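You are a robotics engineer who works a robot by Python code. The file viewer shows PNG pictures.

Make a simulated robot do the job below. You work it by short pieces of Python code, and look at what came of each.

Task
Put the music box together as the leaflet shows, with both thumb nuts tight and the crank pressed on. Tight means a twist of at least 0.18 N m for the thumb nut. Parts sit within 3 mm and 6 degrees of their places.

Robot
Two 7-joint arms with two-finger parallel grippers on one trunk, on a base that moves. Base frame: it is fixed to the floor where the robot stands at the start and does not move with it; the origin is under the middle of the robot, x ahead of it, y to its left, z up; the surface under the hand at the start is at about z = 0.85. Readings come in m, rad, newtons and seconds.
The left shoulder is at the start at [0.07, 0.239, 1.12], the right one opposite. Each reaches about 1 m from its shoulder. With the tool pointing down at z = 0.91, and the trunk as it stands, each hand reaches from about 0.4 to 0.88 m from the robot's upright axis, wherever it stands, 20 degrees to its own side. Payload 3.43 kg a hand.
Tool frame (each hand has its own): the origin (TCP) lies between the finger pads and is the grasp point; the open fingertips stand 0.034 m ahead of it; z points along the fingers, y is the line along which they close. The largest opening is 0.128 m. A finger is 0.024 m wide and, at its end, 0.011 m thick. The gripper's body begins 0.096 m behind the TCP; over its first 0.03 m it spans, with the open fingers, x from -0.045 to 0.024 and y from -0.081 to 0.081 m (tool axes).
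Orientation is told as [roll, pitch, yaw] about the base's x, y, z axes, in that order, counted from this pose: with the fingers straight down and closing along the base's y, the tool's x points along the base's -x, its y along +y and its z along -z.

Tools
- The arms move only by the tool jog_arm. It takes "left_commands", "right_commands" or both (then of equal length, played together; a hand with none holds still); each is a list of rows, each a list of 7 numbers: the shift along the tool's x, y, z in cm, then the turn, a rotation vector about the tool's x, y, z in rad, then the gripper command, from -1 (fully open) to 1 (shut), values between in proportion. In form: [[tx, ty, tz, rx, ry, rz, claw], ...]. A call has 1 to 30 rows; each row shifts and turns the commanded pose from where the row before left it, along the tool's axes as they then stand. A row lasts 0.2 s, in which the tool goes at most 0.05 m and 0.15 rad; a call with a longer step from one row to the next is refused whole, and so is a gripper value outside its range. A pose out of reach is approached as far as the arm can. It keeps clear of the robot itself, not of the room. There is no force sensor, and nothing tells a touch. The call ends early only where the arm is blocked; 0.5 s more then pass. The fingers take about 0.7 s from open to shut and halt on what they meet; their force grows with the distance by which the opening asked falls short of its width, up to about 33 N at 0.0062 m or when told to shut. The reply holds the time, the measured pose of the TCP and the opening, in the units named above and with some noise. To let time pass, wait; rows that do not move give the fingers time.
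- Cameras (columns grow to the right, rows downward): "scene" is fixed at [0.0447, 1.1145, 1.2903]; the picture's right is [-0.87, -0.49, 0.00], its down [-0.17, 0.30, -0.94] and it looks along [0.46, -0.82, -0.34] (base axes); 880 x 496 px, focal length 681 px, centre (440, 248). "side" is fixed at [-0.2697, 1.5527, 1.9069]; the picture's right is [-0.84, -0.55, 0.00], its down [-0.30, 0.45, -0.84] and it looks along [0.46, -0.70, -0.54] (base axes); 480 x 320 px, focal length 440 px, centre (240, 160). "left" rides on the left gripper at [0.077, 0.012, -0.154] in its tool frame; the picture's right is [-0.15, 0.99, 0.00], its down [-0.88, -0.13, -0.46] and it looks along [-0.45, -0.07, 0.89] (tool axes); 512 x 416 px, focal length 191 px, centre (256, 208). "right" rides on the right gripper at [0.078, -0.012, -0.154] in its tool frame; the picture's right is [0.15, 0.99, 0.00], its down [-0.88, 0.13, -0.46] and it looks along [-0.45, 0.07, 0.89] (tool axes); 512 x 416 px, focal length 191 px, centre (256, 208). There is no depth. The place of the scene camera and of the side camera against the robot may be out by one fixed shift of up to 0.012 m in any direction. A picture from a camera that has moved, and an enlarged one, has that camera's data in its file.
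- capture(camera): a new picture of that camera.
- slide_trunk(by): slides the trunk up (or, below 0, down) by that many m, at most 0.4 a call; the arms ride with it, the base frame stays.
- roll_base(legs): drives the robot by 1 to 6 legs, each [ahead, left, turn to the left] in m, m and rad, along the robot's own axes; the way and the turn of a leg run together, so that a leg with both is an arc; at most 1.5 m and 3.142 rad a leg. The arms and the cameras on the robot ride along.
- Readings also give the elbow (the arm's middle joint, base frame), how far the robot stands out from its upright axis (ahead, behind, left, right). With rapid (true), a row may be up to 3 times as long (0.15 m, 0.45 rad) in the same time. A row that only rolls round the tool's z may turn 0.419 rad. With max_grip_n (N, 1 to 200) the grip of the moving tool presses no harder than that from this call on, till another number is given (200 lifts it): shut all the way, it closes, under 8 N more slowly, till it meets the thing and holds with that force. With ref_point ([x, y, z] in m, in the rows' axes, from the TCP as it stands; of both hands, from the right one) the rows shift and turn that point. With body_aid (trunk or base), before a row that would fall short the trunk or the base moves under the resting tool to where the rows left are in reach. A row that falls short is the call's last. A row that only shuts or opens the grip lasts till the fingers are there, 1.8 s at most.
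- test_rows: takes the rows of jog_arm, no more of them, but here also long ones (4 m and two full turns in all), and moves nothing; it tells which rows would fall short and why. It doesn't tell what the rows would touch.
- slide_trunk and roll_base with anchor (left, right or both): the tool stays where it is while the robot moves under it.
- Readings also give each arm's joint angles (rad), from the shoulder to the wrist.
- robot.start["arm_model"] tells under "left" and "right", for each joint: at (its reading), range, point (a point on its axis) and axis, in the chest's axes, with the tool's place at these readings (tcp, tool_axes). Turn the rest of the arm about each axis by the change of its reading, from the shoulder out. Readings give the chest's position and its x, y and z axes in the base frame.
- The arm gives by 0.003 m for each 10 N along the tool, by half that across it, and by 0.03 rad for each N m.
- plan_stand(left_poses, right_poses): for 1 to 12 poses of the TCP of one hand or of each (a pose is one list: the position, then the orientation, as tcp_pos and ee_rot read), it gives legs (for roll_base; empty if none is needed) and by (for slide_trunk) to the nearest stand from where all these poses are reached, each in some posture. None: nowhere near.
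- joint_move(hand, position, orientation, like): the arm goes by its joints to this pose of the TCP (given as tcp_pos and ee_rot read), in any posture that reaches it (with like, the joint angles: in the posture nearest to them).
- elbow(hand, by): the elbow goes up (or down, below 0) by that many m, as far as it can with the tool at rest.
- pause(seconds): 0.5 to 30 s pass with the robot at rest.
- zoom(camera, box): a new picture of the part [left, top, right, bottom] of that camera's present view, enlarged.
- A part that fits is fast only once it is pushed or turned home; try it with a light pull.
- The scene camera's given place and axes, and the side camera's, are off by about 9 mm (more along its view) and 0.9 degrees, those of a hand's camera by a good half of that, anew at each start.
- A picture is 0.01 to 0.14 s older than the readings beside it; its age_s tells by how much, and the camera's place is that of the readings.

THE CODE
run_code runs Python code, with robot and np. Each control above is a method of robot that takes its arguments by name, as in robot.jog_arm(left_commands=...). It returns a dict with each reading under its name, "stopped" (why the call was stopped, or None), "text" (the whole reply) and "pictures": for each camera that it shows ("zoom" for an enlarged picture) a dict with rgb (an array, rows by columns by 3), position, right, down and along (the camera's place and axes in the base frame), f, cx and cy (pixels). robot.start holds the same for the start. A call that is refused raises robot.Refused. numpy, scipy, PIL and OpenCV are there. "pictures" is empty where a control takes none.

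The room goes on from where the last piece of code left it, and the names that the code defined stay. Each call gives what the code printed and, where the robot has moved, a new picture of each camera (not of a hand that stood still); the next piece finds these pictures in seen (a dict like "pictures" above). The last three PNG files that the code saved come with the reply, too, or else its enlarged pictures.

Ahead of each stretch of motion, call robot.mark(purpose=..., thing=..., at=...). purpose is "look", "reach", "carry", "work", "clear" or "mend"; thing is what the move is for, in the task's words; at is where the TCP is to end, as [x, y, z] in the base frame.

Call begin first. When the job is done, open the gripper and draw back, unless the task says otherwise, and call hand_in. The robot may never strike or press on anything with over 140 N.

Request:
begin()

```text
The code runs in /workdir/runs/start0.
clock: 0.0
left_tcp_pos: [0.4717, 0.5632, 1.1444]
left_ee_rot: [-0.001, 0.001, 0.003]
left_grip_width: 0.1281
left_joint angles: [-0.168, 2.08, 0.353, 1.635, 2.082, -1.679, 0.227]
left_elbow: [0.1386, 0.6087, 1.3302]
right_tcp_pos: [0.4422, 0.0115, 1.2074]
right_ee_rot: [-0.003, 0.003, 0.0]
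right_grip_width: 0.1279
right_joint angles: [1.941, 0.185, -1.093, 1.731, -1.079, 2.009, -1.395]
right_elbow: [0.4597, -0.2902, 1.2892]
trunk travel left (down, up): [-0.6, 0.34]
robot x, y, heading: [0.001, -0.0005, 0.001]
stands out: [0.541, 0.299, 0.69, 0.358]
chest position: [0.0033, 0.0022, 1.1196]
chest axes: [[1.0, 0.0, -0.0033], [0.0, 1.0, -0.002], [0.0033, 0.002, 1.0]]
at 0 s; pictures: scene, right, left, side
```

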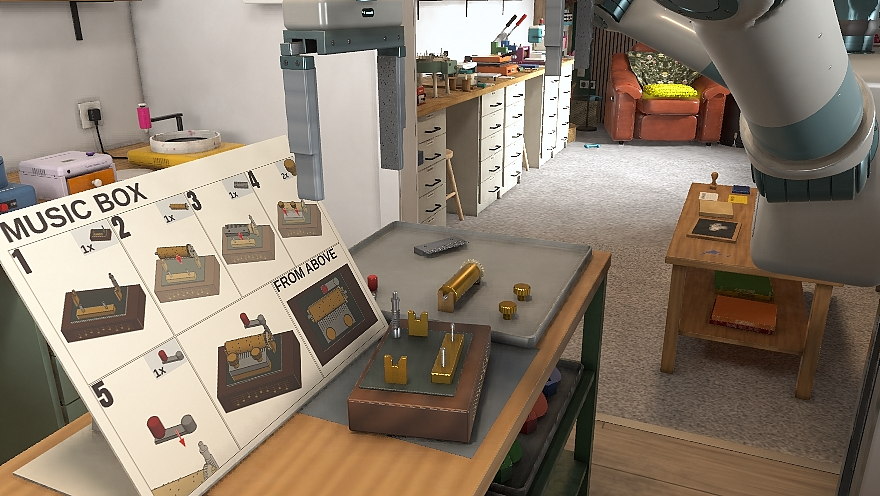

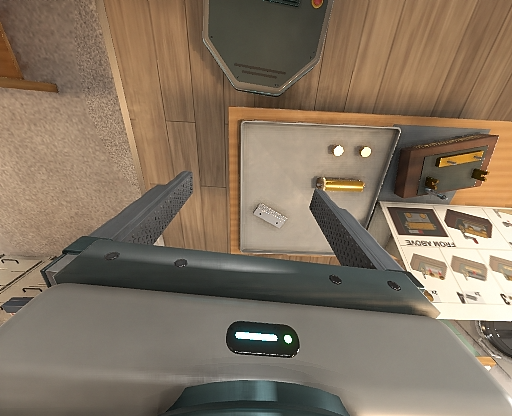

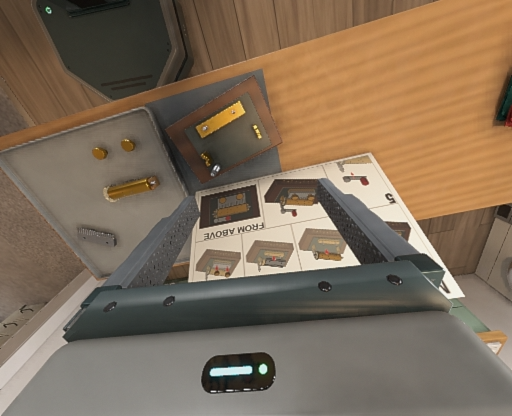

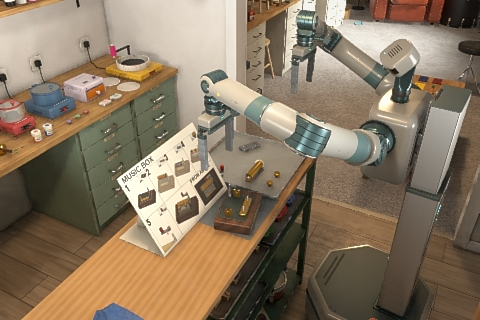

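```python
import pickle, os
from PIL import Image
print(robot.start.keys())
print(robot.start['arm_model'])
def Z(cam, box, name):
    r = robot.zoom(camera=cam, box=box)
    p = r['pictures']['zoom']
    Image.fromarray(p['rgb']).save(name+'.png')
    return p
p1=Z('scene',[0,130,200,360],'a')
p2=Z('scene',[140,130,400,350],'b')
p3=Z('scene',[80,280,340,496],'c')
print(p1['rgb'].shape, {k:v for k,v in p1.items() if k!='rgb'})
```

```text
dict_keys(['stopped', 'text', 'clock', 'left_tcp_pos', 'left_ee_rot', 'left_grip_width', 'left_joint angles', 'left_elbow', 'right_tcp_pos', 'right_ee_rot', 'right_grip_width', 'right_joint angles', 'right_elbow', 'trunk travel left (down, up)', 'robot x, y, heading', 'stands out', 'chest position', 'chest axes', 'pictures', 'arm_model'])
{'left': {'at': [-0.16773, 2.07973, 0.35221, 1.63468, 2.08253, -1.67813, 0.22759], 'range': [[-1.15192, 2.96706], [-0.40143, 2.56563], [-2.56563, 2.56563], [0.03491, 2.51327], [-2.86234, 2.86234], [-2.00713, 2.00713], [-3.00197, 3.00197]], 'point': [[0.0663, 0.1611, 0.0009], [0.0663, 0.2373, 0.001], [0.0765, 0.3494, 0.063], [0.1323, 0.6055, 0.2124], [0.2412, 0.6094, 0.2404], [0.4628, 0.5582, 0.2661], [0.4631, 0.5584, 0.2111]], 'axis': [[0.0, -1.0, -0.002], [0.9865, 0.0003, -0.1636], [-0.0797, -0.8723, -0.4824], [0.2061, 0.459, -0.8642], [-0.9682, 0.2237, -0.1121], [-0.2246, -0.9744, -0.0044], [-0.0059, -0.0032, 1.0]], 'slides': [False, False, False, False, False, False, False], 'tcp': [0.4642, 0.559, 0.0301], 'tool_axes': [[-1.0, -0.0009, -0.0059], [-0.001, 1.0, 0.0032], [0.0059, 0.0032, -1.0]]}, 'right': {'at': [1.94168, 0.18483, -1.09345, 1.73084, -1.07914, 2.00852, -1.39382], 'range': [[-1.15192, 2.96706], [-0.40143, 2.56563], [-2.56563, 2.56563], [0.03491, 2.51327], [-2.86234, 2.86234], [-2.00713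, 2.00713], [-3.00197, 3.00197]], 'point': [[0.0663, -0.1655, 0.0003], [0.0663, -0.2416, 0.0001], [0.1839, -0.2653, 0.0462], [0.4578, -0.2922, 0.1698], [0.4698, -0.1977, 0.2298], [0.4328, 0.0061, 0.3272], [0.4331, 0.0063, 0.2722]], 'axis': [[0.0, -1.0, -0.002], [0.3654, 0.0018, -0.9308], [0.915, -0.1844, 0.3589], [-0.4032, -0.4532, 0.795], [-0.1616, 0.8904, 0.4256], [-0.9844, -0.1759, -0.0057], [0.0053, 0.0029, -1.0]], 'slides': [False, False, False, False, False, False, False], 'tcp': [0.434, 0.0068, 0.0912], 'tool_axes': [[-1.0, 0.0002, -0.0053], [0.0002, 1.0, 0.0029], [0.0053, 0.0029, -1.0]]}}
(496, 880, 3) {'position': array([0.0447, 1.1145, 1.2903]), 'right': array([-0.8705, -0.4921,  0.    ]), 'down': array([-0.1694,  0.2997, -0.9389]), 'along': array([ 0.462 , -0.8173, -0.3443]), 'f': 1469.4, 'cx': 948.9, 'cy': 254.5, 'age_s': 0.014}
at 0 s; pictures: a.png, b.png, c.png
```

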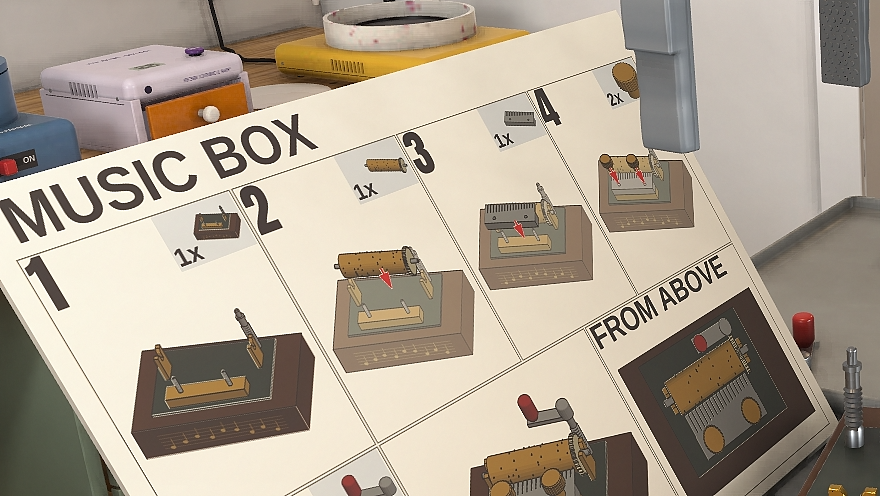

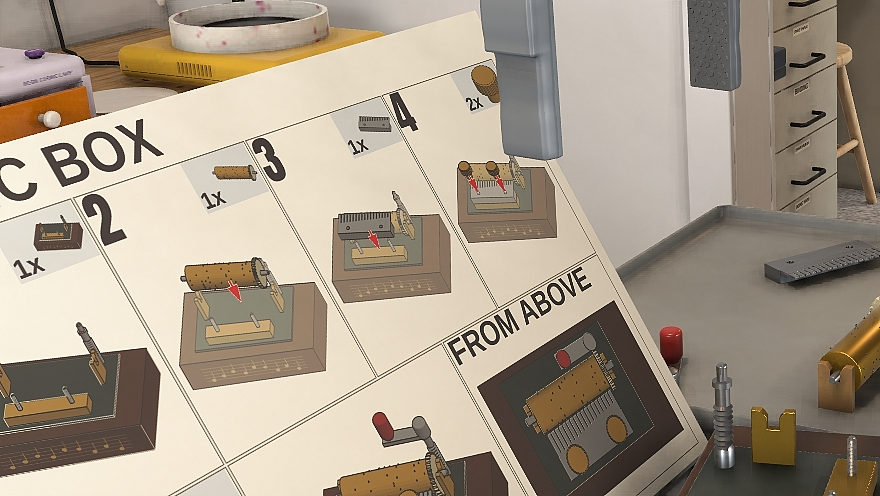

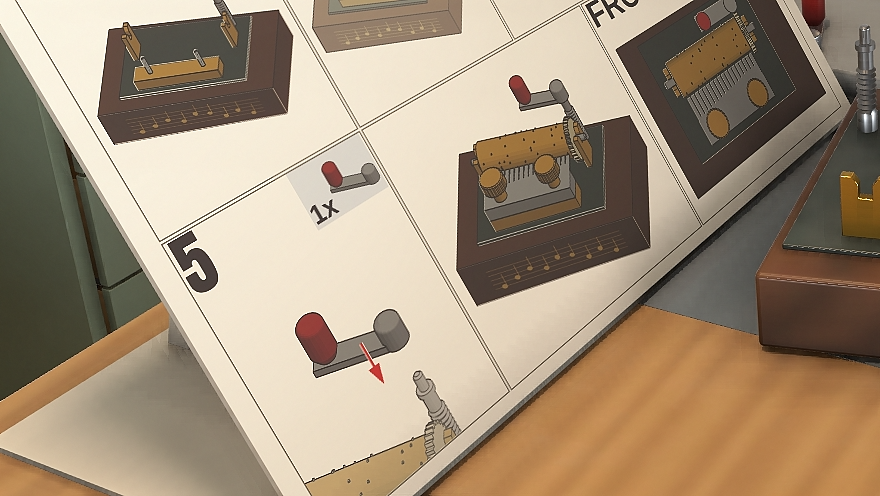

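```python
p1=Z('scene',[262,255,400,375],'a')
p2=Z('scene',[195,300,320,420],'b')
p3=Z('scene',[130,385,260,496],'c')
```

```text
at 0 s; pictures: a.png, b.png, c.png
```

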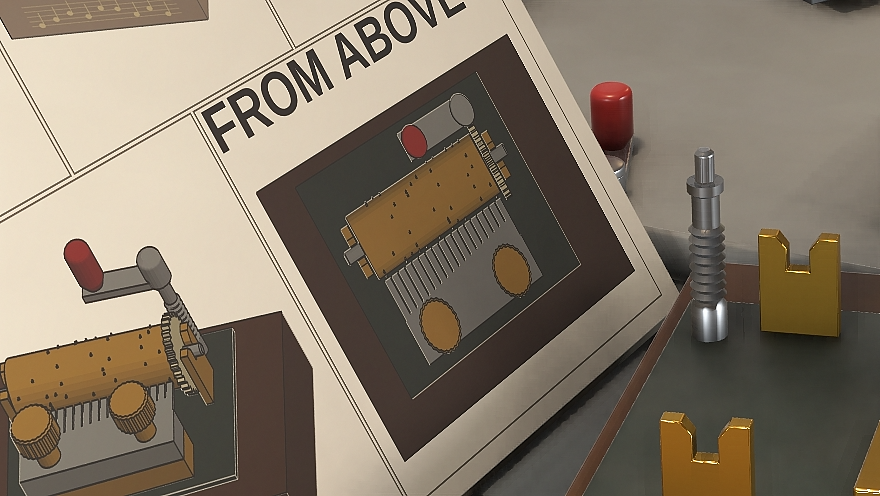

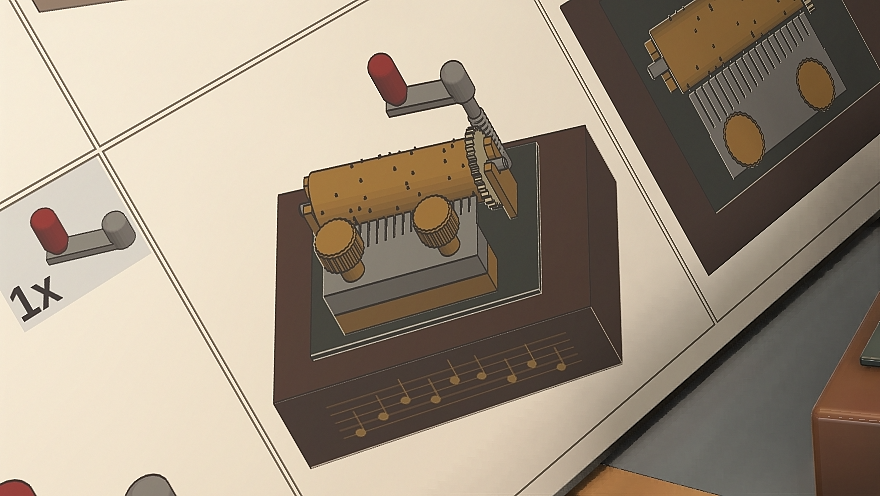

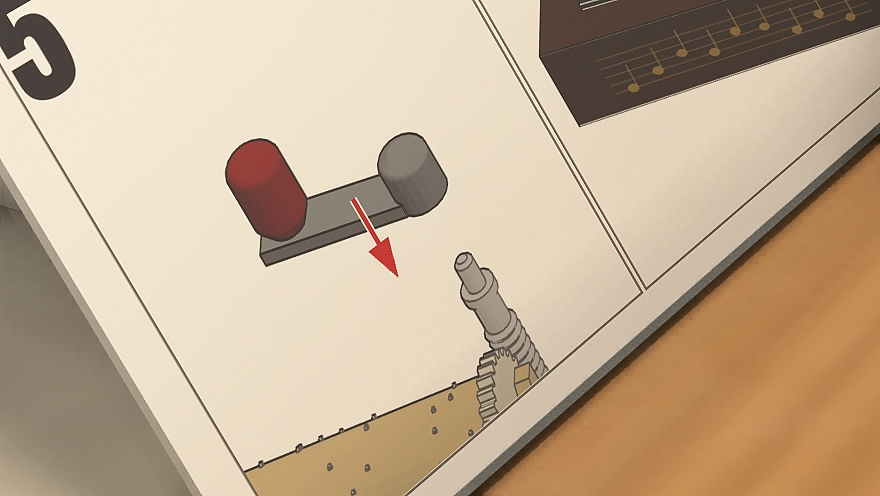

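```python
p1=Z('scene',[340,280,500,440],'a')
p2=Z('scene',[400,230,546,330],'b')
p3=Z('scene',[340,260,486,345],'c')
```

```text
at 0 s; pictures: a.png, b.png, c.png
```

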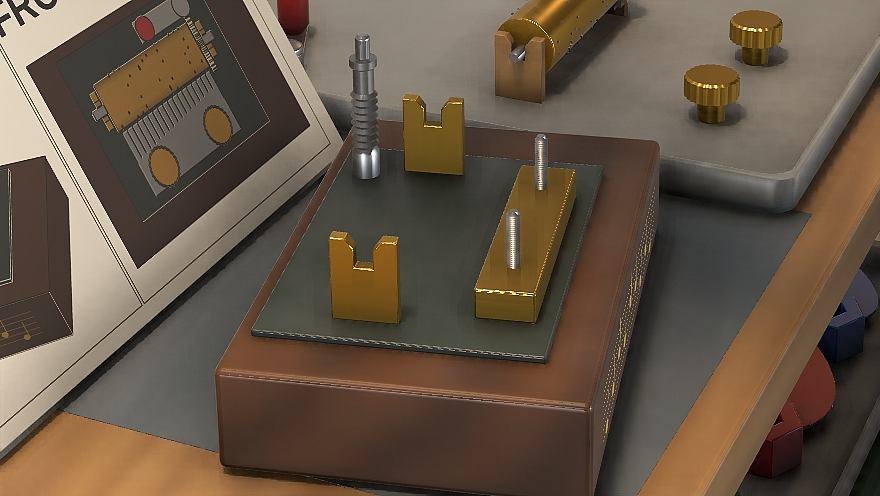

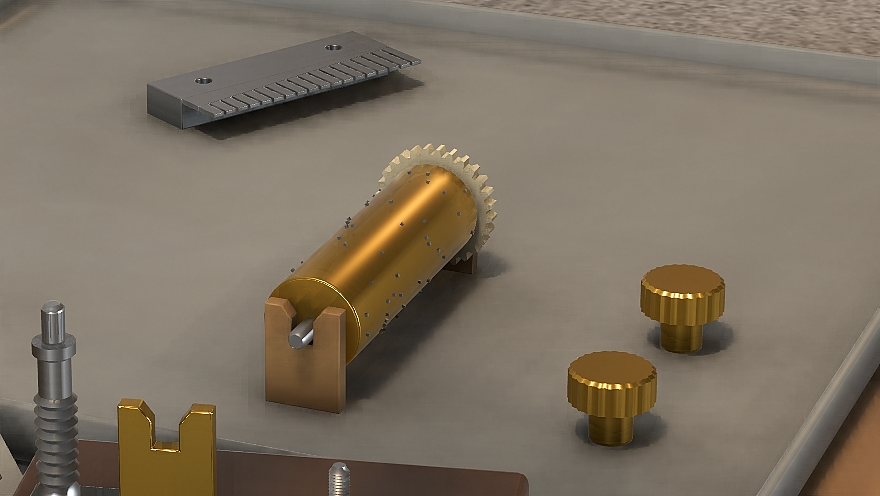

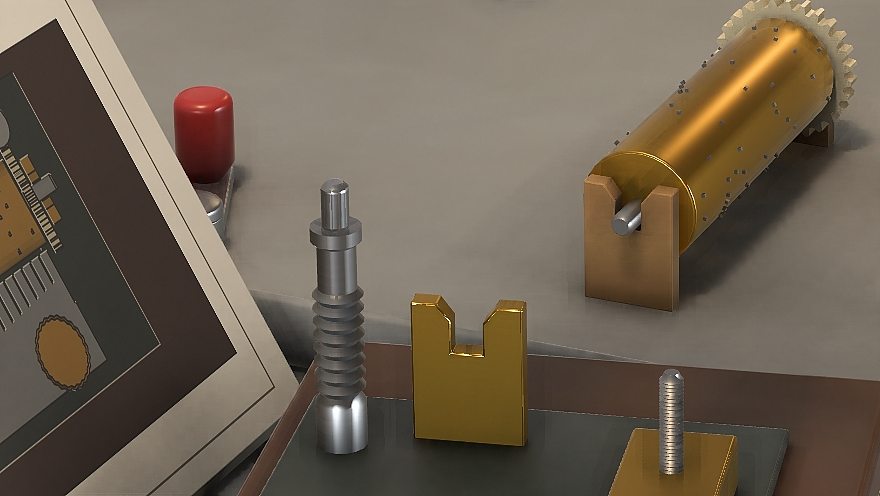

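```python
p1=Z('left',[160,70,290,190],'a')
p2=Z('left',[60,120,200,260],'b')
p3=Z('right',[235,115,415,260],'c')
```

```text
at 0 s; pictures: a.png, b.png, c.png
```

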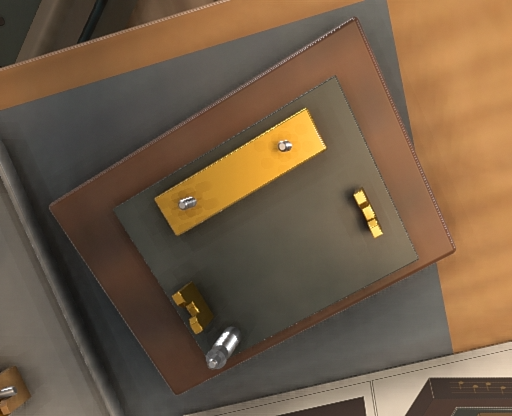

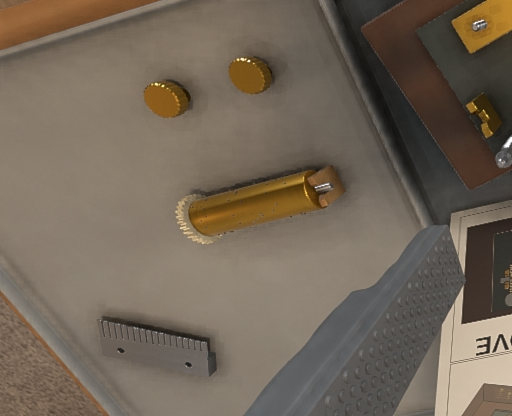

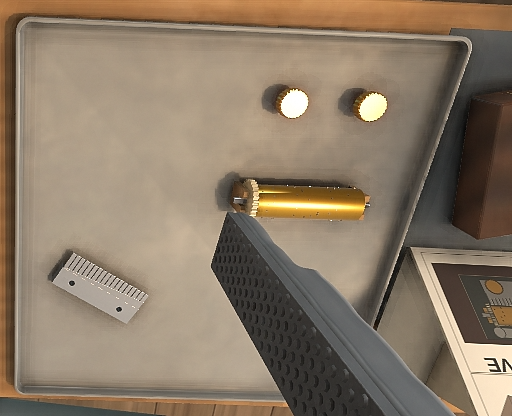

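```python
p1=Z('side',[190,130,310,240],'a')
p2=Z('right',[385,120,505,220],'b')
p3=Z('side',[205,140,285,194],'c')
for c,p in robot.start['pictures'].items(): print(c,{k:v for k,v in p.items() if k!='rgb'})
```

```text
scene {'position': array([0.0447, 1.1145, 1.2903]), 'right': array([-0.8705, -0.4921,  0.    ]), 'down': array([-0.1694,  0.2997, -0.9389]), 'along': array([ 0.462 , -0.8173, -0.3443]), 'f': 681.4, 'cx': 440.0, 'cy': 248.0, 'age_s': 0.014}
right {'position': array([3.6420e-01, 1.3000e-03, 1.3618e+00]), 'right': array([-0.1468,  0.9891, -0.0013]), 'down': array([0.8812, 0.1313, 0.4542]), 'along': array([ 0.4494,  0.0655, -0.8909]), 'f': 191.2, 'cx': 256.0, 'cy': 208.0, 'age_s': 0.014}
left {'position': array([0.3952, 0.5755, 1.298 ]), 'right': array([ 0.144 ,  0.9896, -0.0013]), 'down': array([ 0.8816, -0.1277,  0.4545]), 'along': array([ 0.4496, -0.0665, -0.8908]), 'f': 191.2, 'cx': 256.0, 'cy': 208.0, 'age_s': 0.02}
side {'position': array([-0.2697,  1.5527,  1.9069]), 'right': array([-0.8352, -0.55  ,  0.    ]), 'down': array([-0.2972,  0.4513, -0.8414]), 'along': array([ 0.4627, -0.7027, -0.5404]), 'f': 439.6, 'cx': 240.0, 'cy': 160.0, 'age_s': 0.031}
at 0 s; pictures: a.png, b.png, c.png
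```

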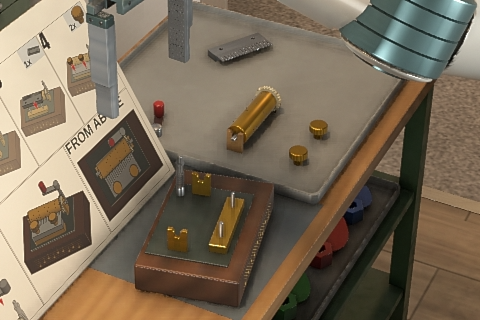

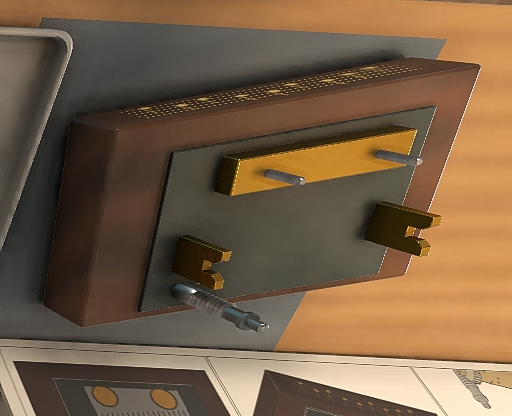

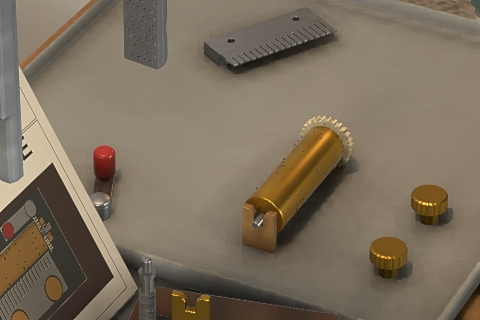

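```python
from scipy.spatial.transform import Rotation as Rot
from scipy.optimize import least_squares
import cv2
from PIL import ImageDraw
np.set_printoptions(precision=4, suppress=True, linewidth=160)
DB={}
R0=np.array([[-1,0,0],[0,1,0],[0,0,-1.]])
def Rtool(rpy): return Rot.from_euler('xyz',rpy).as_matrix()@R0
def rpy_of(R): return Rot.from_matrix(R@R0.T).as_euler('xyz')
ST=dict(robot.start)
def snap(name,cam,box=None,save=True):
    if box is None:
        r=robot.capture(camera=cam); p=r['pictures'][cam]
    else:
        r=robot.zoom(camera=cam,box=[float(b) for b in box]); p=r['pictures']['zoom']
    d=dict(p); d['cam']=cam
    for h in ('left','right'):
        src=r if (h+'_tcp_pos') in r else ST
        d[h+'_p']=np.array(src[h+'_tcp_pos']); d[h+'_r']=np.array(src[h+'_ee_rot'])
    d['keys']=list(r.keys())
    DB[name]=d
    if save: Image.fromarray(p['rgb']).save(name+'.png')
    return d
def zs(name,cam,c,z=6,save=True):
    W,H={'scene':(880,496),'side':(480,320)}.get(cam,(512,416))
    w,h=W/z,H/z
    x0=min(max(c[0]-w/2,0),W-w); y0=min(max(c[1]-h/2,0),H-h)
    return snap(name,cam,[x0,y0,x0+w,y0+h],save)
d=zs('L0a','left',(205,140)); print(d['keys']); print({k:v for k,v in d.items() if k not in('rgb','keys')})
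d=zs('L0b','left',(245,120))
d=zs('R0a','right',(452,170),5)
```

```text
['stopped', 'text', '5.99 times; it has an f, cx and cy of its own', 'pictures']
{'position': array([0.3952, 0.5755, 1.298 ]), 'right': array([ 0.144 ,  0.9896, -0.0013]), 'down': array([ 0.8816, -0.1277,  0.4545]), 'along': array([ 0.4496, -0.0665, -0.8908]), 'f': 1146.2, 'cx': 561.7, 'cy': 615.6, 'age_s': 0.02, 'cam': 'left', 'left_p': array([0.4717, 0.5632, 1.1444]), 'left_r': array([-0.001,  0.001,  0.003]), 'right_p': array([0.4422, 0.0115, 1.2074]), 'right_r': array([-0.003,  0.003,  0.   ])}
at 0 s; pictures: L0a.png, L0b.png, R0a.png
```

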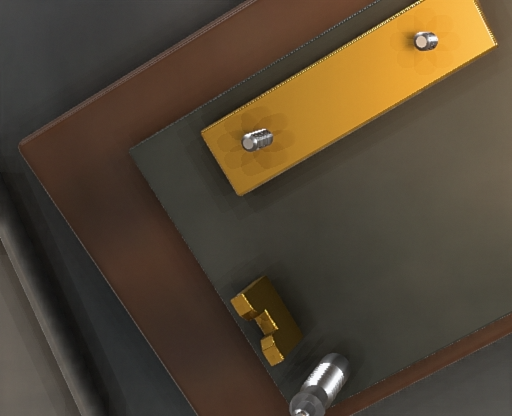

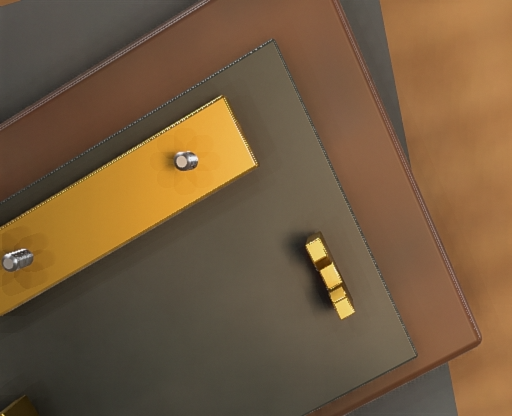

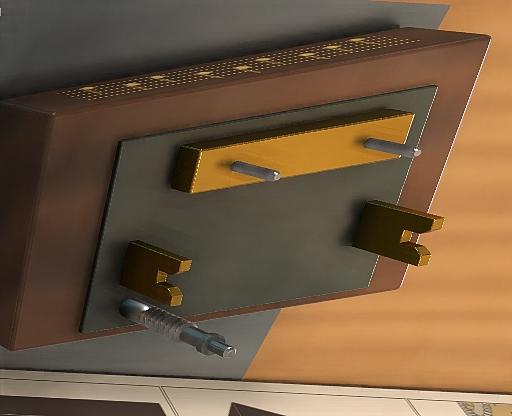

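```python
d=zs('S0a','scene',(425,325))
d=zs('S0b','scene',(425,390))
d=zs('S0c','scene',(470,280))
```

```text
at 0 s; pictures: S0a.png, S0b.png, S0c.png
```

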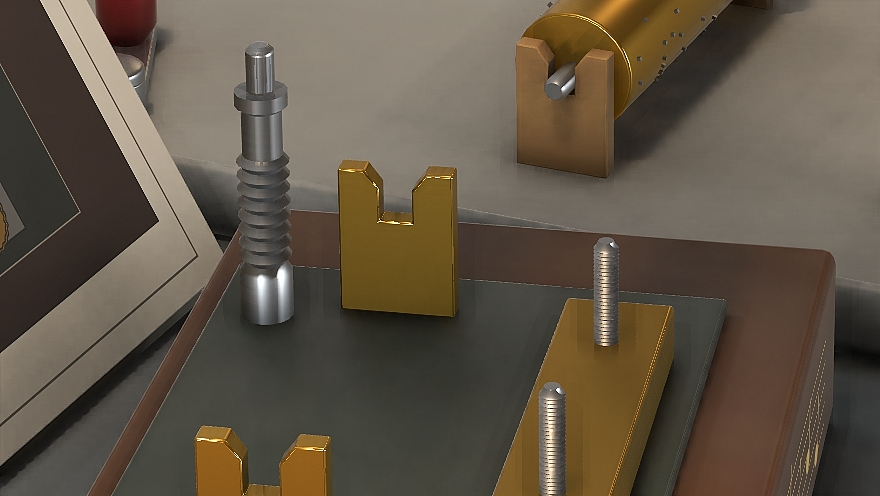

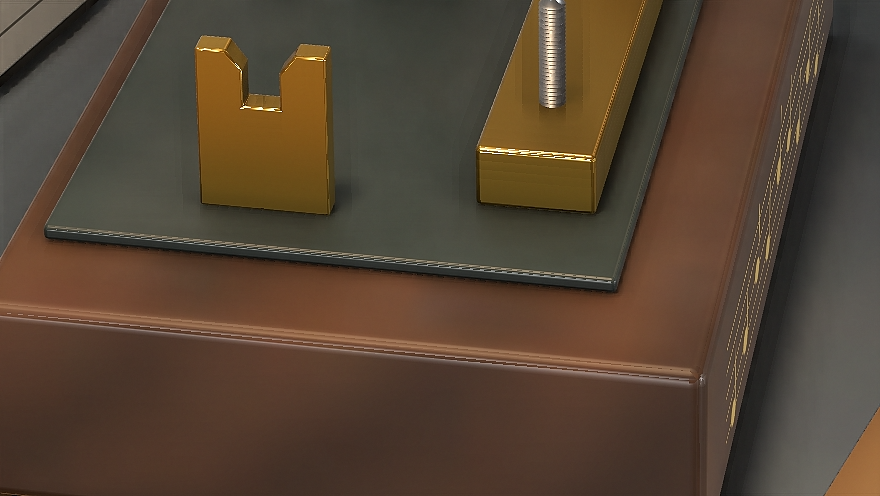

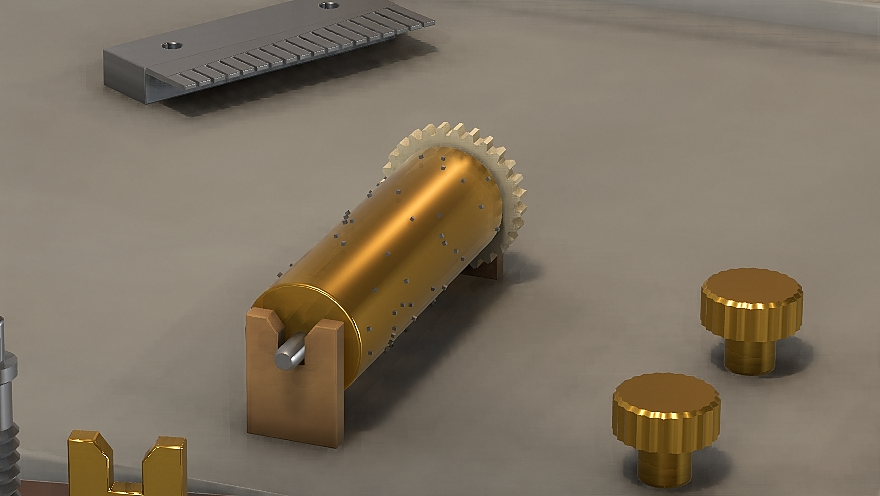

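```python
d=zs('L0c','left',(125,170))
d=zs('R0b','right',(345,168))
d=zs('R0c','right',(280,215))
```

```text
at 0 s; pictures: L0c.png, R0b.png, R0c.png
```

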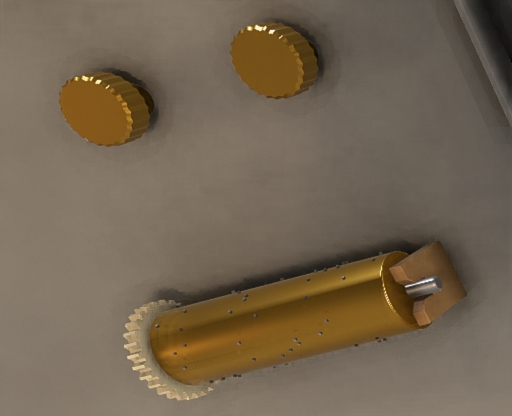

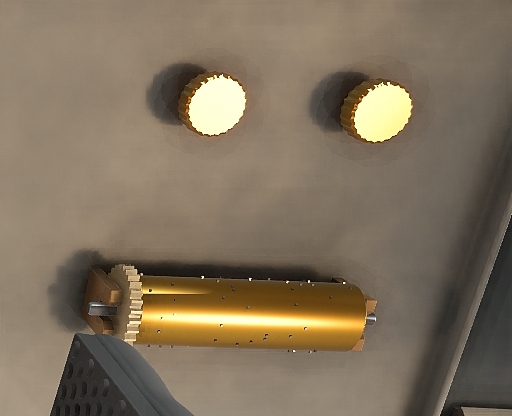

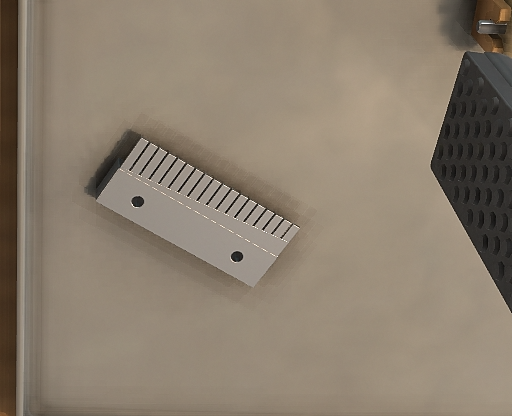

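```python
d=zs('L0d','left',(100,230))
d=zs('D0a','side',(238,205))
d=zs('D0b','side',(245,165))
```

```text
at 0 s; pictures: L0d.png, D0a.png, D0b.png
```

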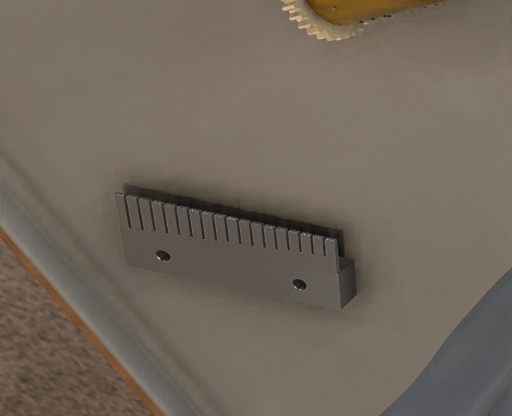

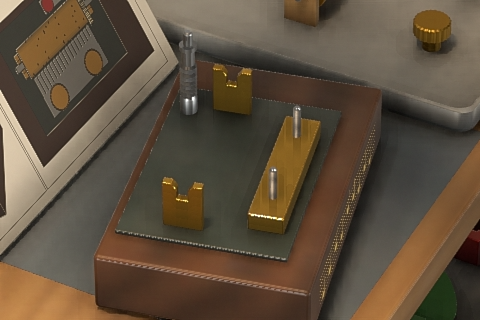

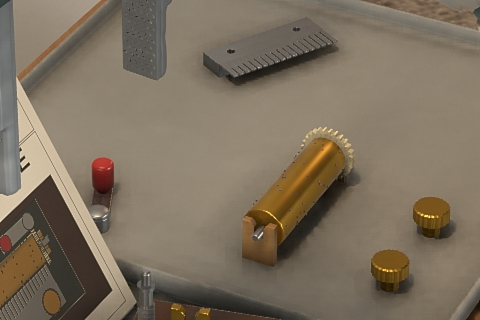

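```python
OBS=[]  # (img, point, u, v, sigma_px)
def add(img,s=1.0,**kw):
    global OBS
    for k,(u,v) in kw.items():
        OBS=[o for o in OBS if not(o[0]==img and o[1]==k)]
        OBS.append((img,k,u,v,s))
add('L0a',sA=(249,142),sB=(421,41.5),P1=(131,149),K1=(202,131),K4=(239,195),K3=(497,44))
add('L0b',sA=(10,262),sB=(181.5,161),K2=(225,96),K3=(257,164),P2=(274,40),P3=(416,356))
add('R0a',sA=(277,176),sB=(418,152),sh=(231,352),P1=(120,141),P2=(437,86),P4=(83,331),K1=(198,149),K4=(190,193),K2=(414,113))
add('S0a',1.5,sA=(606,241),sB=(552,386),sh=(259,46),P1=(726,299),K1=(673,307),K4=(568,298))
add('S0b',1.5,P2=(616,280),P3=(46,228),K2=(595,157),K3=(478,148))
add('D0a',sh=(188,35),sA=(297,106),sB=(274,169),P1=(342,112),P2=(288,256),P3=(116,231))
add('S0c',1.5,N1=(751.5,287),N2=(666,393),H1=(329,5.5),H2=(172,45),AX2=(283,361))
add('L0c',N1=(97,110),N2=(267,61),AX2=(438,284))
add('R0b',N1=(217,104),N2=(383,111),AX2=(376,319))
add('D0b',N1=(432,206),N2=(390,259),H1=(297,29),H2=(231,51),AX2=(256,237),KN=(103,162))
add('L0d',H1=(163,256),H2=(299.5,284.5))
add('R0c',H1=(137.5,202),H2=(237,257))
CAL={c:np.zeros(6) for c in ('scene','side','left','right')}
def campose(d,cal=None):
    cal=CAL[d['cam']] if cal is None else cal
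    Rm=np.array([d['right'],d['down'],d['along']]).T
    U,_,Vt=np.linalg.svd(Rm); Rm=U@Vt
    return np.array(d['position'])+Rm@cal[:3], Rm@Rot.from_rotvec(cal[3:]).as_matrix()
def proj(d,X,cal=None):
    if isinstance(d,str): d=DB[d]
    c,Rm=campose(d,cal); q=(np.atleast_2d(X)-c)@Rm
    uv=np.stack([d['cx']+d['f']*q[:,0]/q[:,2], d['cy']+d['f']*q[:,1]/q[:,2]],1)
    return uv[0] if np.ndim(X)==1 else uv
def ray(d,u,v):
    if isinstance(d,str): d=DB[d]
    c,Rm=campose(d); r=Rm@np.array([(u-d['cx'])/d['f'],(v-d['cy'])/d['f'],1]); return c,r/np.linalg.norm(r)
def onz(d,u,v,z):
    c,r=ray(d,u,v); return c+r*(z-c[2])/r[2]
def tri(obs):
    A=np.zeros((3,3));b=np.zeros(3)
    for img,u,v in obs:
        c,r=ray(img,u,v); M=np.eye(3)-np.outer(r,r); A+=M;b+=M@c
    return np.linalg.solve(A,b)
PT={}
def BA(verbose=True,extra=None):
    names=sorted({o[1] for o in OBS if sum(1 for q in OBS if q[1]==o[1])>1})
    obs=[o for o in OBS if o[1] in names]
    cams=list(CAL)
    x0=np.concatenate([CAL[c] for c in cams]+[tri([(o[0],o[2],o[3]) for o in obs if o[1]==n]) for n in names])
    def un(x): return {c:x[6*i:6*i+6] for i,c in enumerate(cams)},{n:x[24+3*i:27+3*i] for i,n in enumerate(names)}
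    def res(x):
        cal,P=un(x); r=[]
        for img,n,u,v,s in obs:
            d=DB[img]; r+=list((proj(d,P[n],cal[d['cam']])-[u,v])/s)
        for c in cams:
            st,sr=(0.008,0.010) if c in('scene','side') else (0.003,0.0055)
            r+=list(cal[c][:3]/st)+list(cal[c][3:]/sr)
        if extra: r+=list(extra(cal,P))
        return np.array(r)
    s=least_squares(res,x0,x_scale=0.001,loss='soft_l1',f_scale=2)
    cal,P=un(s.x); CAL.update(cal); PT.update(P)
    cov=np.linalg.inv(s.jac.T@s.jac); sd=np.sqrt(np.diag(cov))
    if verbose:
        for i,c in enumerate(cams): print(c,CAL[c],'sd',sd[6*i:6*i+6])
        for i,n in enumerate(names): print(n,P[n],'sd',sd[24+3*i:27+3*i])
        r=res(s.x)
        print('rms',np.sqrt(np.mean(r[:2*len(obs)]**2)))
        for i,o in enumerate(obs):
            if np.hypot(*r[2*i:2*i+2])>2: print('  out',o,r[2*i:2*i+2])
def level(cal,P):
    r=[]
    for grp in (['P1','P2','P3','P4'],['K1','K2','K3','K4'],['sA','sB'],['N1','N2'],['H1','H2']):
        g=[P[n][2] for n in grp if n in P]; r+=[(z-np.mean(g))/0.0002 for z in g]
    return r
BA(extra=level)
print(np.linalg.norm(PT['sA']-PT['sB']),np.linalg.norm(PT['H1']-PT['H2']))
```

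```text
scene [-0.0155  0.0066  0.0118  0.0062  0.0014  0.0109] sd [0.0035 0.0032 0.0043 0.0024 0.003  0.0034]
side [ 0.0023 -0.002  -0.0016 -0.0063 -0.0006  0.0085] sd [0.0053 0.005  0.0067 0.0027 0.0031 0.0044]
left [ 0.0002 -0.0046 -0.0015  0.001  -0.0043 -0.0031] sd [0.0023 0.0028 0.0023 0.0035 0.003  0.0033]
right [-0.0009  0.0028 -0.0001  0.0027  0.0047  0.0033] sd [0.0027 0.0029 0.0024 0.0045 0.0032 0.0028]
AX2 [0.5037 0.3214 0.8758] sd [0.003  0.0024 0.0034]
H1 [0.6344 0.0553 0.8636] sd [0.0035 0.003  0.0037]
H2 [0.6588 0.1104 0.8637] sd [0.0035 0.0029 0.0037]
K1 [0.4016 0.4559 0.9018] sd [0.0029 0.0023 0.0032]
K2 [0.3708 0.5468 0.9019] sd [0.0029 0.0024 0.0032]
K3 [0.3905 0.5536 0.9019] sd [0.0029 0.0024 0.0032]
K4 [0.4218 0.4629 0.902 ] sd [0.0029 0.0023 0.0032]
N1 [0.4236 0.2202 0.8723] sd [0.003  0.0024 0.0034]
N2 [0.4163 0.2899 0.8724] sd [0.003  0.0023 0.0034]
P1 [0.404  0.4272 0.8896] sd [0.0029 0.0023 0.0033]
P2 [0.3577 0.5634 0.8896] sd [0.0029 0.0024 0.0033]
P3 [0.4562 0.5968 0.8896] sd [0.003  0.0025 0.0033]
sA [0.4059 0.4764 0.9244] sd [0.0029 0.0023 0.0031]
sB [0.3865 0.5333 0.9244] sd [0.0029 0.0023 0.0031]
sh [0.4842 0.4784 0.9505] sd [0.0029 0.0024 0.0031]
rms 0.6659569031555742
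  out ('D0a', 'P2', 288, 256, 1.0) [-0.6041  2.7194]
  out ('S0c', 'AX2', 283, 361, 1.5) [ 0.0732 -2.0907]
  out ('L0c', 'AX2', 438, 284, 1.0) [ 1.1736 -1.6372]
0.06015900842277514 0.06024641493275449
at 0 s; pictures: none, as the robot has not moved
```

```python
def crop(name,box,k=4,out='v.png',pts=None,step=None):
    im=Image.fromarray(DB[name]['rgb']).crop(box).resize(((box[2]-box[0])*k,(box[3]-box[1])*k),Image.BICUBIC)
    dr=ImageDraw.Draw(im)
    step=step or (10 if k>=4 else 20)
    for x in range((box[0]//step+1)*step,box[2],step):
        dr.line([((x-box[0])*k,0),((x-box[0])*k,6)],fill=(0,255,255)); 
        if x%(2*step)==0: dr.text(((x-box[0])*k-8,7),str(x),fill=(0,255,255))
    for y in range((box[1]//step+1)*step,box[3],step):
        dr.line([(0,(y-box[1])*k),(6,(y-box[1])*k)],fill=(0,255,255)); 
        if y%(2*step)==0: dr.text((8,(y-box[1])*k-5),str(y),fill=(0,255,255))
    if pts is not None:
        for u,v in np.atleast_2d(pts):
            x,y=(u-box[0])*k,(v-box[1])*k
            dr.line([(x-4,y),(x+4,y)],fill=(255,0,255)); dr.line([(x,y-4),(x,y+4)],fill=(255,0,255))
    im.save(out); return im
snap('S0',"scene",save=False); snap('D0','side',save=False); snap('L0','left',save=False); snap('R0','right',save=False)
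print('leaflet BR',tri([('S0',389,327),('D0',229,188)]))
print('leaflet TR',tri([('S0',286,135),('D0',194,122)]))
print('leaflet BL',tri([('L0',371,152),('D0',166,256)]))
print('leaflet TL',tri([('L0',466,296),('D0',115,178)]))
# bearings
b1=[tri([('S0a',*a),('L0a',*b)]) for a,b in [((396,217),(266,324))]]
b2=[tri([('S0b',*a),('L0b',*b)]) for a,b in [((262,102),(331,277))]]
print(b1,b2)
d=zs('S0d','scene',(372,290),save=False)
crop('S0d',(380,130,520,330),4,'a.png'); crop('D0b',(70,140,140,245),8,'b.png'); crop('R0b',(60,240,400,370),3,'c.png')
```

```text
leaflet BR [0.5532 0.3882 0.8471]
leaflet TR [0.6998 0.4031 1.1121]
leaflet BL [0.5086 0.8172 0.8557]
leaflet TL [0.6654 0.8339 1.1156]
[array([0.4621, 0.4633, 0.9112])] [array([0.4251, 0.5717, 0.9111])]
at 0 s; pictures: a.png, b.png, c.png
```

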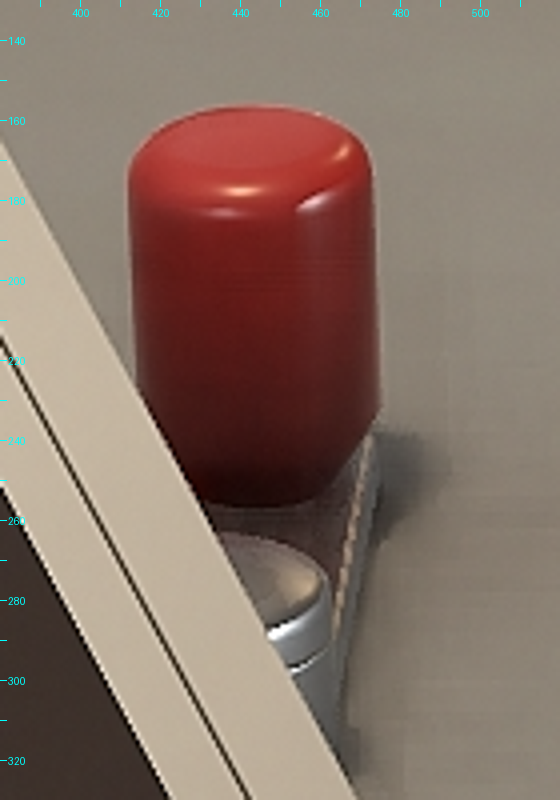

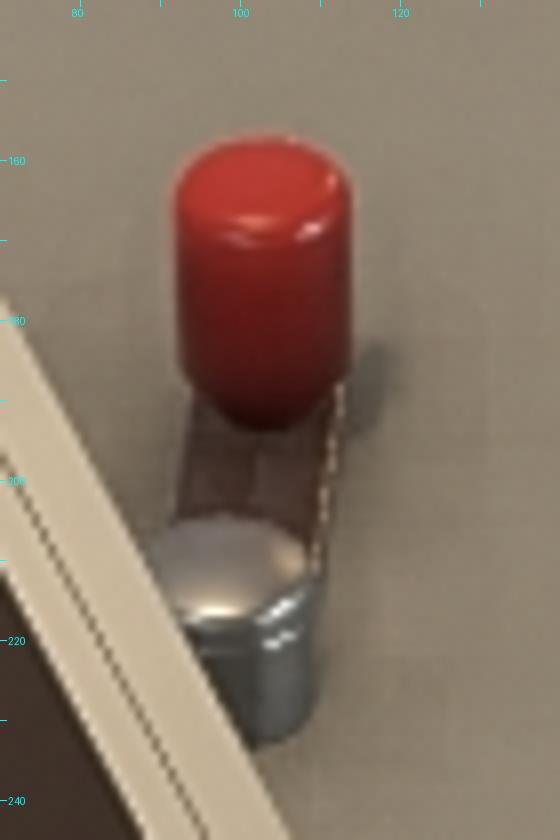

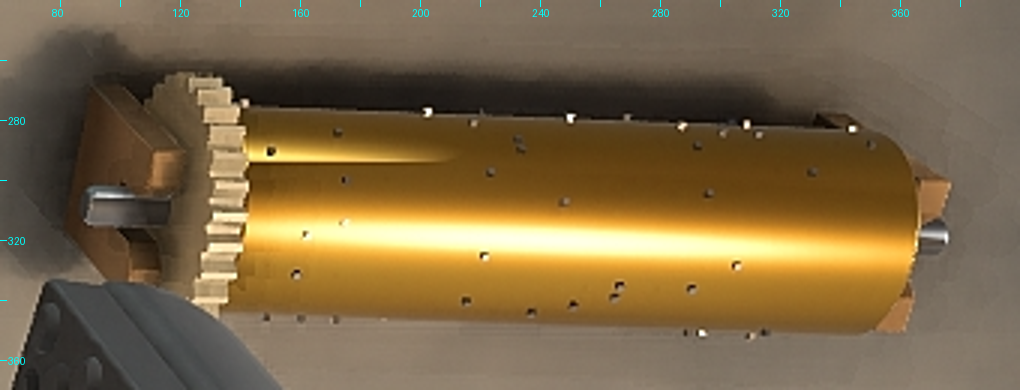

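```python
AX1=onz('R0b',88.5,309,PT['AX2'][2]); print('AX1',AX1,'AX2',onz('R0b',375,319,PT['AX2'][2]), np.linalg.norm(AX1-PT['AX2']))
for a in [(200,277),(200,346),(130,264)]: print(onz('R0b',*a,0.876))
print('knob',tri([('S0d',442,167),('D0b',103,163)]))
print('hub',tri([('S0d',432,275),('D0b',98,210.5)]))
for z in (0.852,0.856): print('hub base',onz('D0b',99,226,z), 'knob',onz('D0b',103,163,z+0.03))
print('nut base', onz('S0c',665,478,0.852), PT['N2'])
def zon(img,u,v,xy):
    c,r=ray(img,u,v); t=np.dot(np.array(xy[:2])-c[:2],r[:2])/np.dot(r[:2],r[:2]); return c+t*r
print('nut bottom',zon('S0c',665,478,PT['N2']), 'head bottom', zon('S0c',666,434,PT['N2']))
print('nut dia',(721-612)/DB['S0c']['f']*np.dot(PT['N2']-campose(DB['S0c'])[0],DB['S0c']['along']))
th=np.arctan2(*(PT['sB']-PT['sA'])[[1,0]])-np.pi/2
th2=np.arctan2(*(PT['P2']-PT['P1'])[[1,0]])-np.pi/2
th3=np.arctan2(*(PT['P3']-PT['P2'])[[1,0]])
print(np.degrees([th,th2,th3]))
TH=np.mean([th,th2,th3]); U=np.array([np.cos(TH),np.sin(TH),0]); V=np.array([-np.sin(TH),np.cos(TH),0]); O=(PT['sA']+PT['sB'])/2
def loc(X): X=np.array(X)-O; return np.array([X@U,X@V,X[2]+O[2]])
for n in ['sA','sB','sh','K1','K2','K3','K4','P1','P2','P3']: print(n,loc(PT[n]))
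print(loc(b1[0]),loc(b2[0]))
for a in [(96,202),(141,138),(299,227),(255,288),(121,169),(278,257)]: print('comb',onz('R0c',*a,PT['H1'][2]))
crop('S0a',(220,30,480,330),3,'a.png'); crop('S0b',(180,20,350,220),4,'b.png'); crop('S0c',(90,0,450,120),3,'c.png')
```

```text
AX1 [0.5177 0.1916 0.8758] AX2 [0.5036 0.3214 0.8758] 0.13050815276446043
[0.496  0.2362 0.876 ]
[0.5276 0.2472 0.876 ]
[0.4947 0.2036 0.876 ]
knob [0.6402 0.3059 0.8784]
hub [0.6207 0.34   0.865 ]
hub base [0.6207 0.3403 0.852 ] knob [0.6372 0.3104 0.882 ]
hub base [0.6173 0.3449 0.856 ] knob [0.6337 0.3152 0.886 ]
nut base [0.4146 0.2937 0.852 ] [0.4163 0.2899 0.8724]
nut bottom [0.4163 0.2898 0.85  ] head bottom [0.4163 0.2899 0.8617]
nut dia 0.026055983145322203
[18.8164 18.7782 18.7522]
sA [ 0.     -0.0301  0.9244]
sB [-0.      0.0301  0.9244]
sh [ 0.0748 -0.0534  0.9505]
K1 [-0.0107 -0.048   0.9018]
K2 [-0.0105  0.0479  0.9019]
K3 [0.0104 0.048  0.9019]
K4 [ 0.0108 -0.0479  0.902 ]
P1 [-0.0176 -0.076   0.8896]
P2 [-0.0176  0.0678  0.8896]
P3 [0.0864 0.0678 0.8896]
[ 0.049  -0.0606  0.9112] [0.0489 0.054  0.9111]
comb [0.6377 0.0349 0.8636]
comb [0.5997 0.0515 0.8636]
comb [0.6372 0.1378 0.8636]
comb [0.676  0.1233 0.8636]
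comb [0.6177 0.0444 0.8636]
comb [0.6559 0.1311 0.8636]
at 0 s; pictures: a.png, b.png, c.png
```

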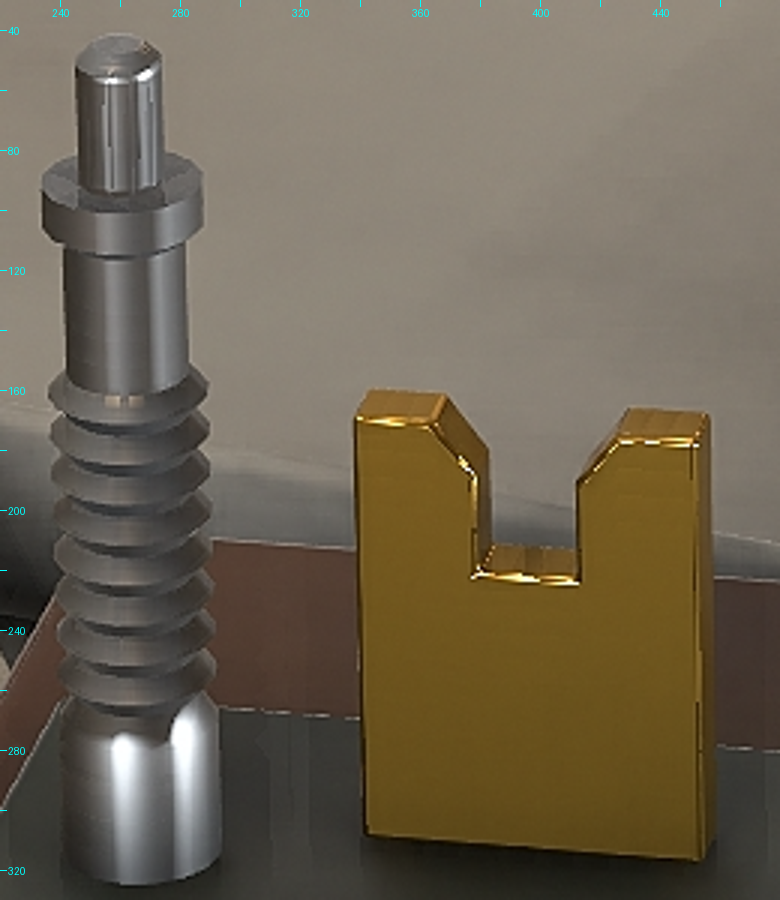

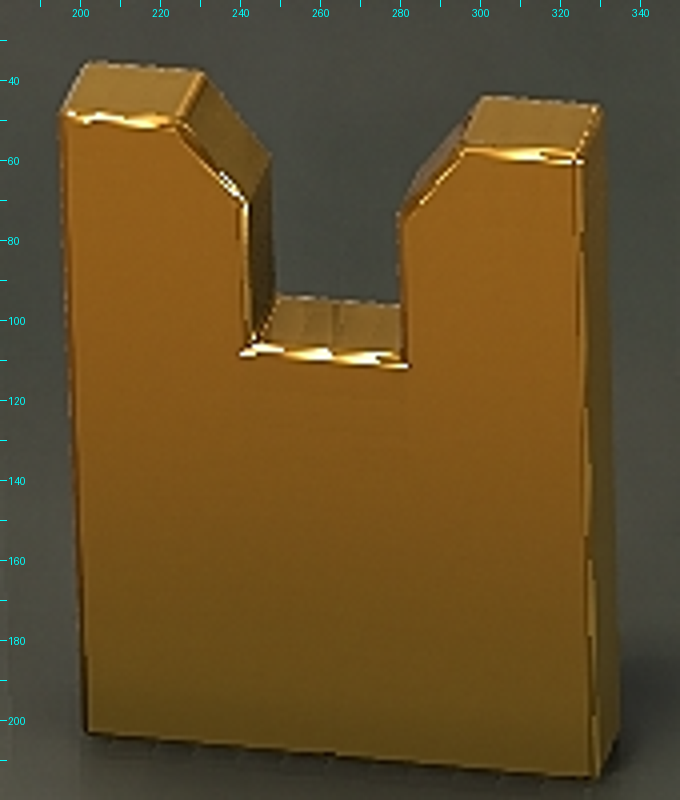

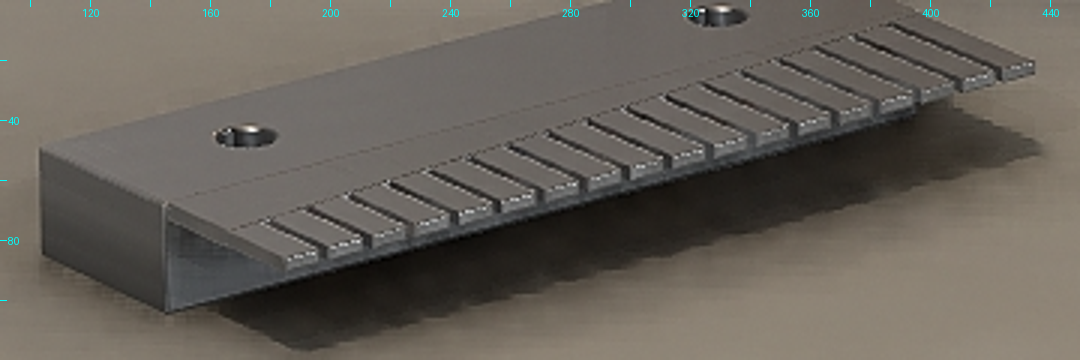

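```python
def overlay(name,polys,box=None,k=2,out='v.png'):
    d=DB[name]; H,W=d['rgb'].shape[:2]; box=box or (0,0,W,H)
    im=crop(name,box,k,out); dr=ImageDraw.Draw(im)
    for P in polys:
        uv=(np.atleast_2d(proj(d,np.array(P)))-box[:2])*k
        if len(uv)==1:
            x,y=uv[0]; dr.line([(x-4,y),(x+4,y)],fill=(255,0,255)); dr.line([(x,y-4),(x,y+4)],fill=(255,0,255))
        else: dr.line([tuple(q) for q in uv],fill=(0,255,0),width=1)
    im.save(out); return im
def circ(c,ax,r,n=48):
    ax=np.array(ax,float);ax/=np.linalg.norm(ax); a=np.cross(ax,[0,0,1.] if abs(ax[2])<.9 else [1.,0,0]); a/=np.linalg.norm(a); b=np.cross(ax,a)
    t=np.linspace(0,2*np.pi,n); return np.array(c)+r*(np.outer(np.cos(t),a)+np.outer(np.sin(t),b))
def rectz(c,yaw,a,b):
    e1=np.array([np.cos(yaw),np.sin(yaw),0]);e2=np.array([-np.sin(yaw),np.cos(yaw),0])
    return [np.array(c)+i*a*e1+j*b*e2 for i,j in[(1,1),(1,-1),(-1,-1),(-1,1),(1,1)]]
def W(u,v,z): return np.array([*(O+u*U+v*V)[:2],z])
AX2=PT['AX2']; ax=(AX2-AX1)/np.linalg.norm(AX2-AX1)
pol=[circ(AX2,ax,.003),circ(AX1,ax,.003),circ(AX2-ax*.012,ax,.015),circ(AX1+ax*.012,ax,.020),circ(AX1+ax*.018,ax,.020),circ(AX1+ax*.018,ax,.015)]
overlay('R0b',pol,(60,240,400,370),3,'a.png'); overlay('L0c',pol,(110,220,480,416),3,'b.png'); overlay('S0c',pol,(220,100,560,460),2,'c.png')
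```

```text
at 0 s; pictures: a.png, b.png, c.png
```

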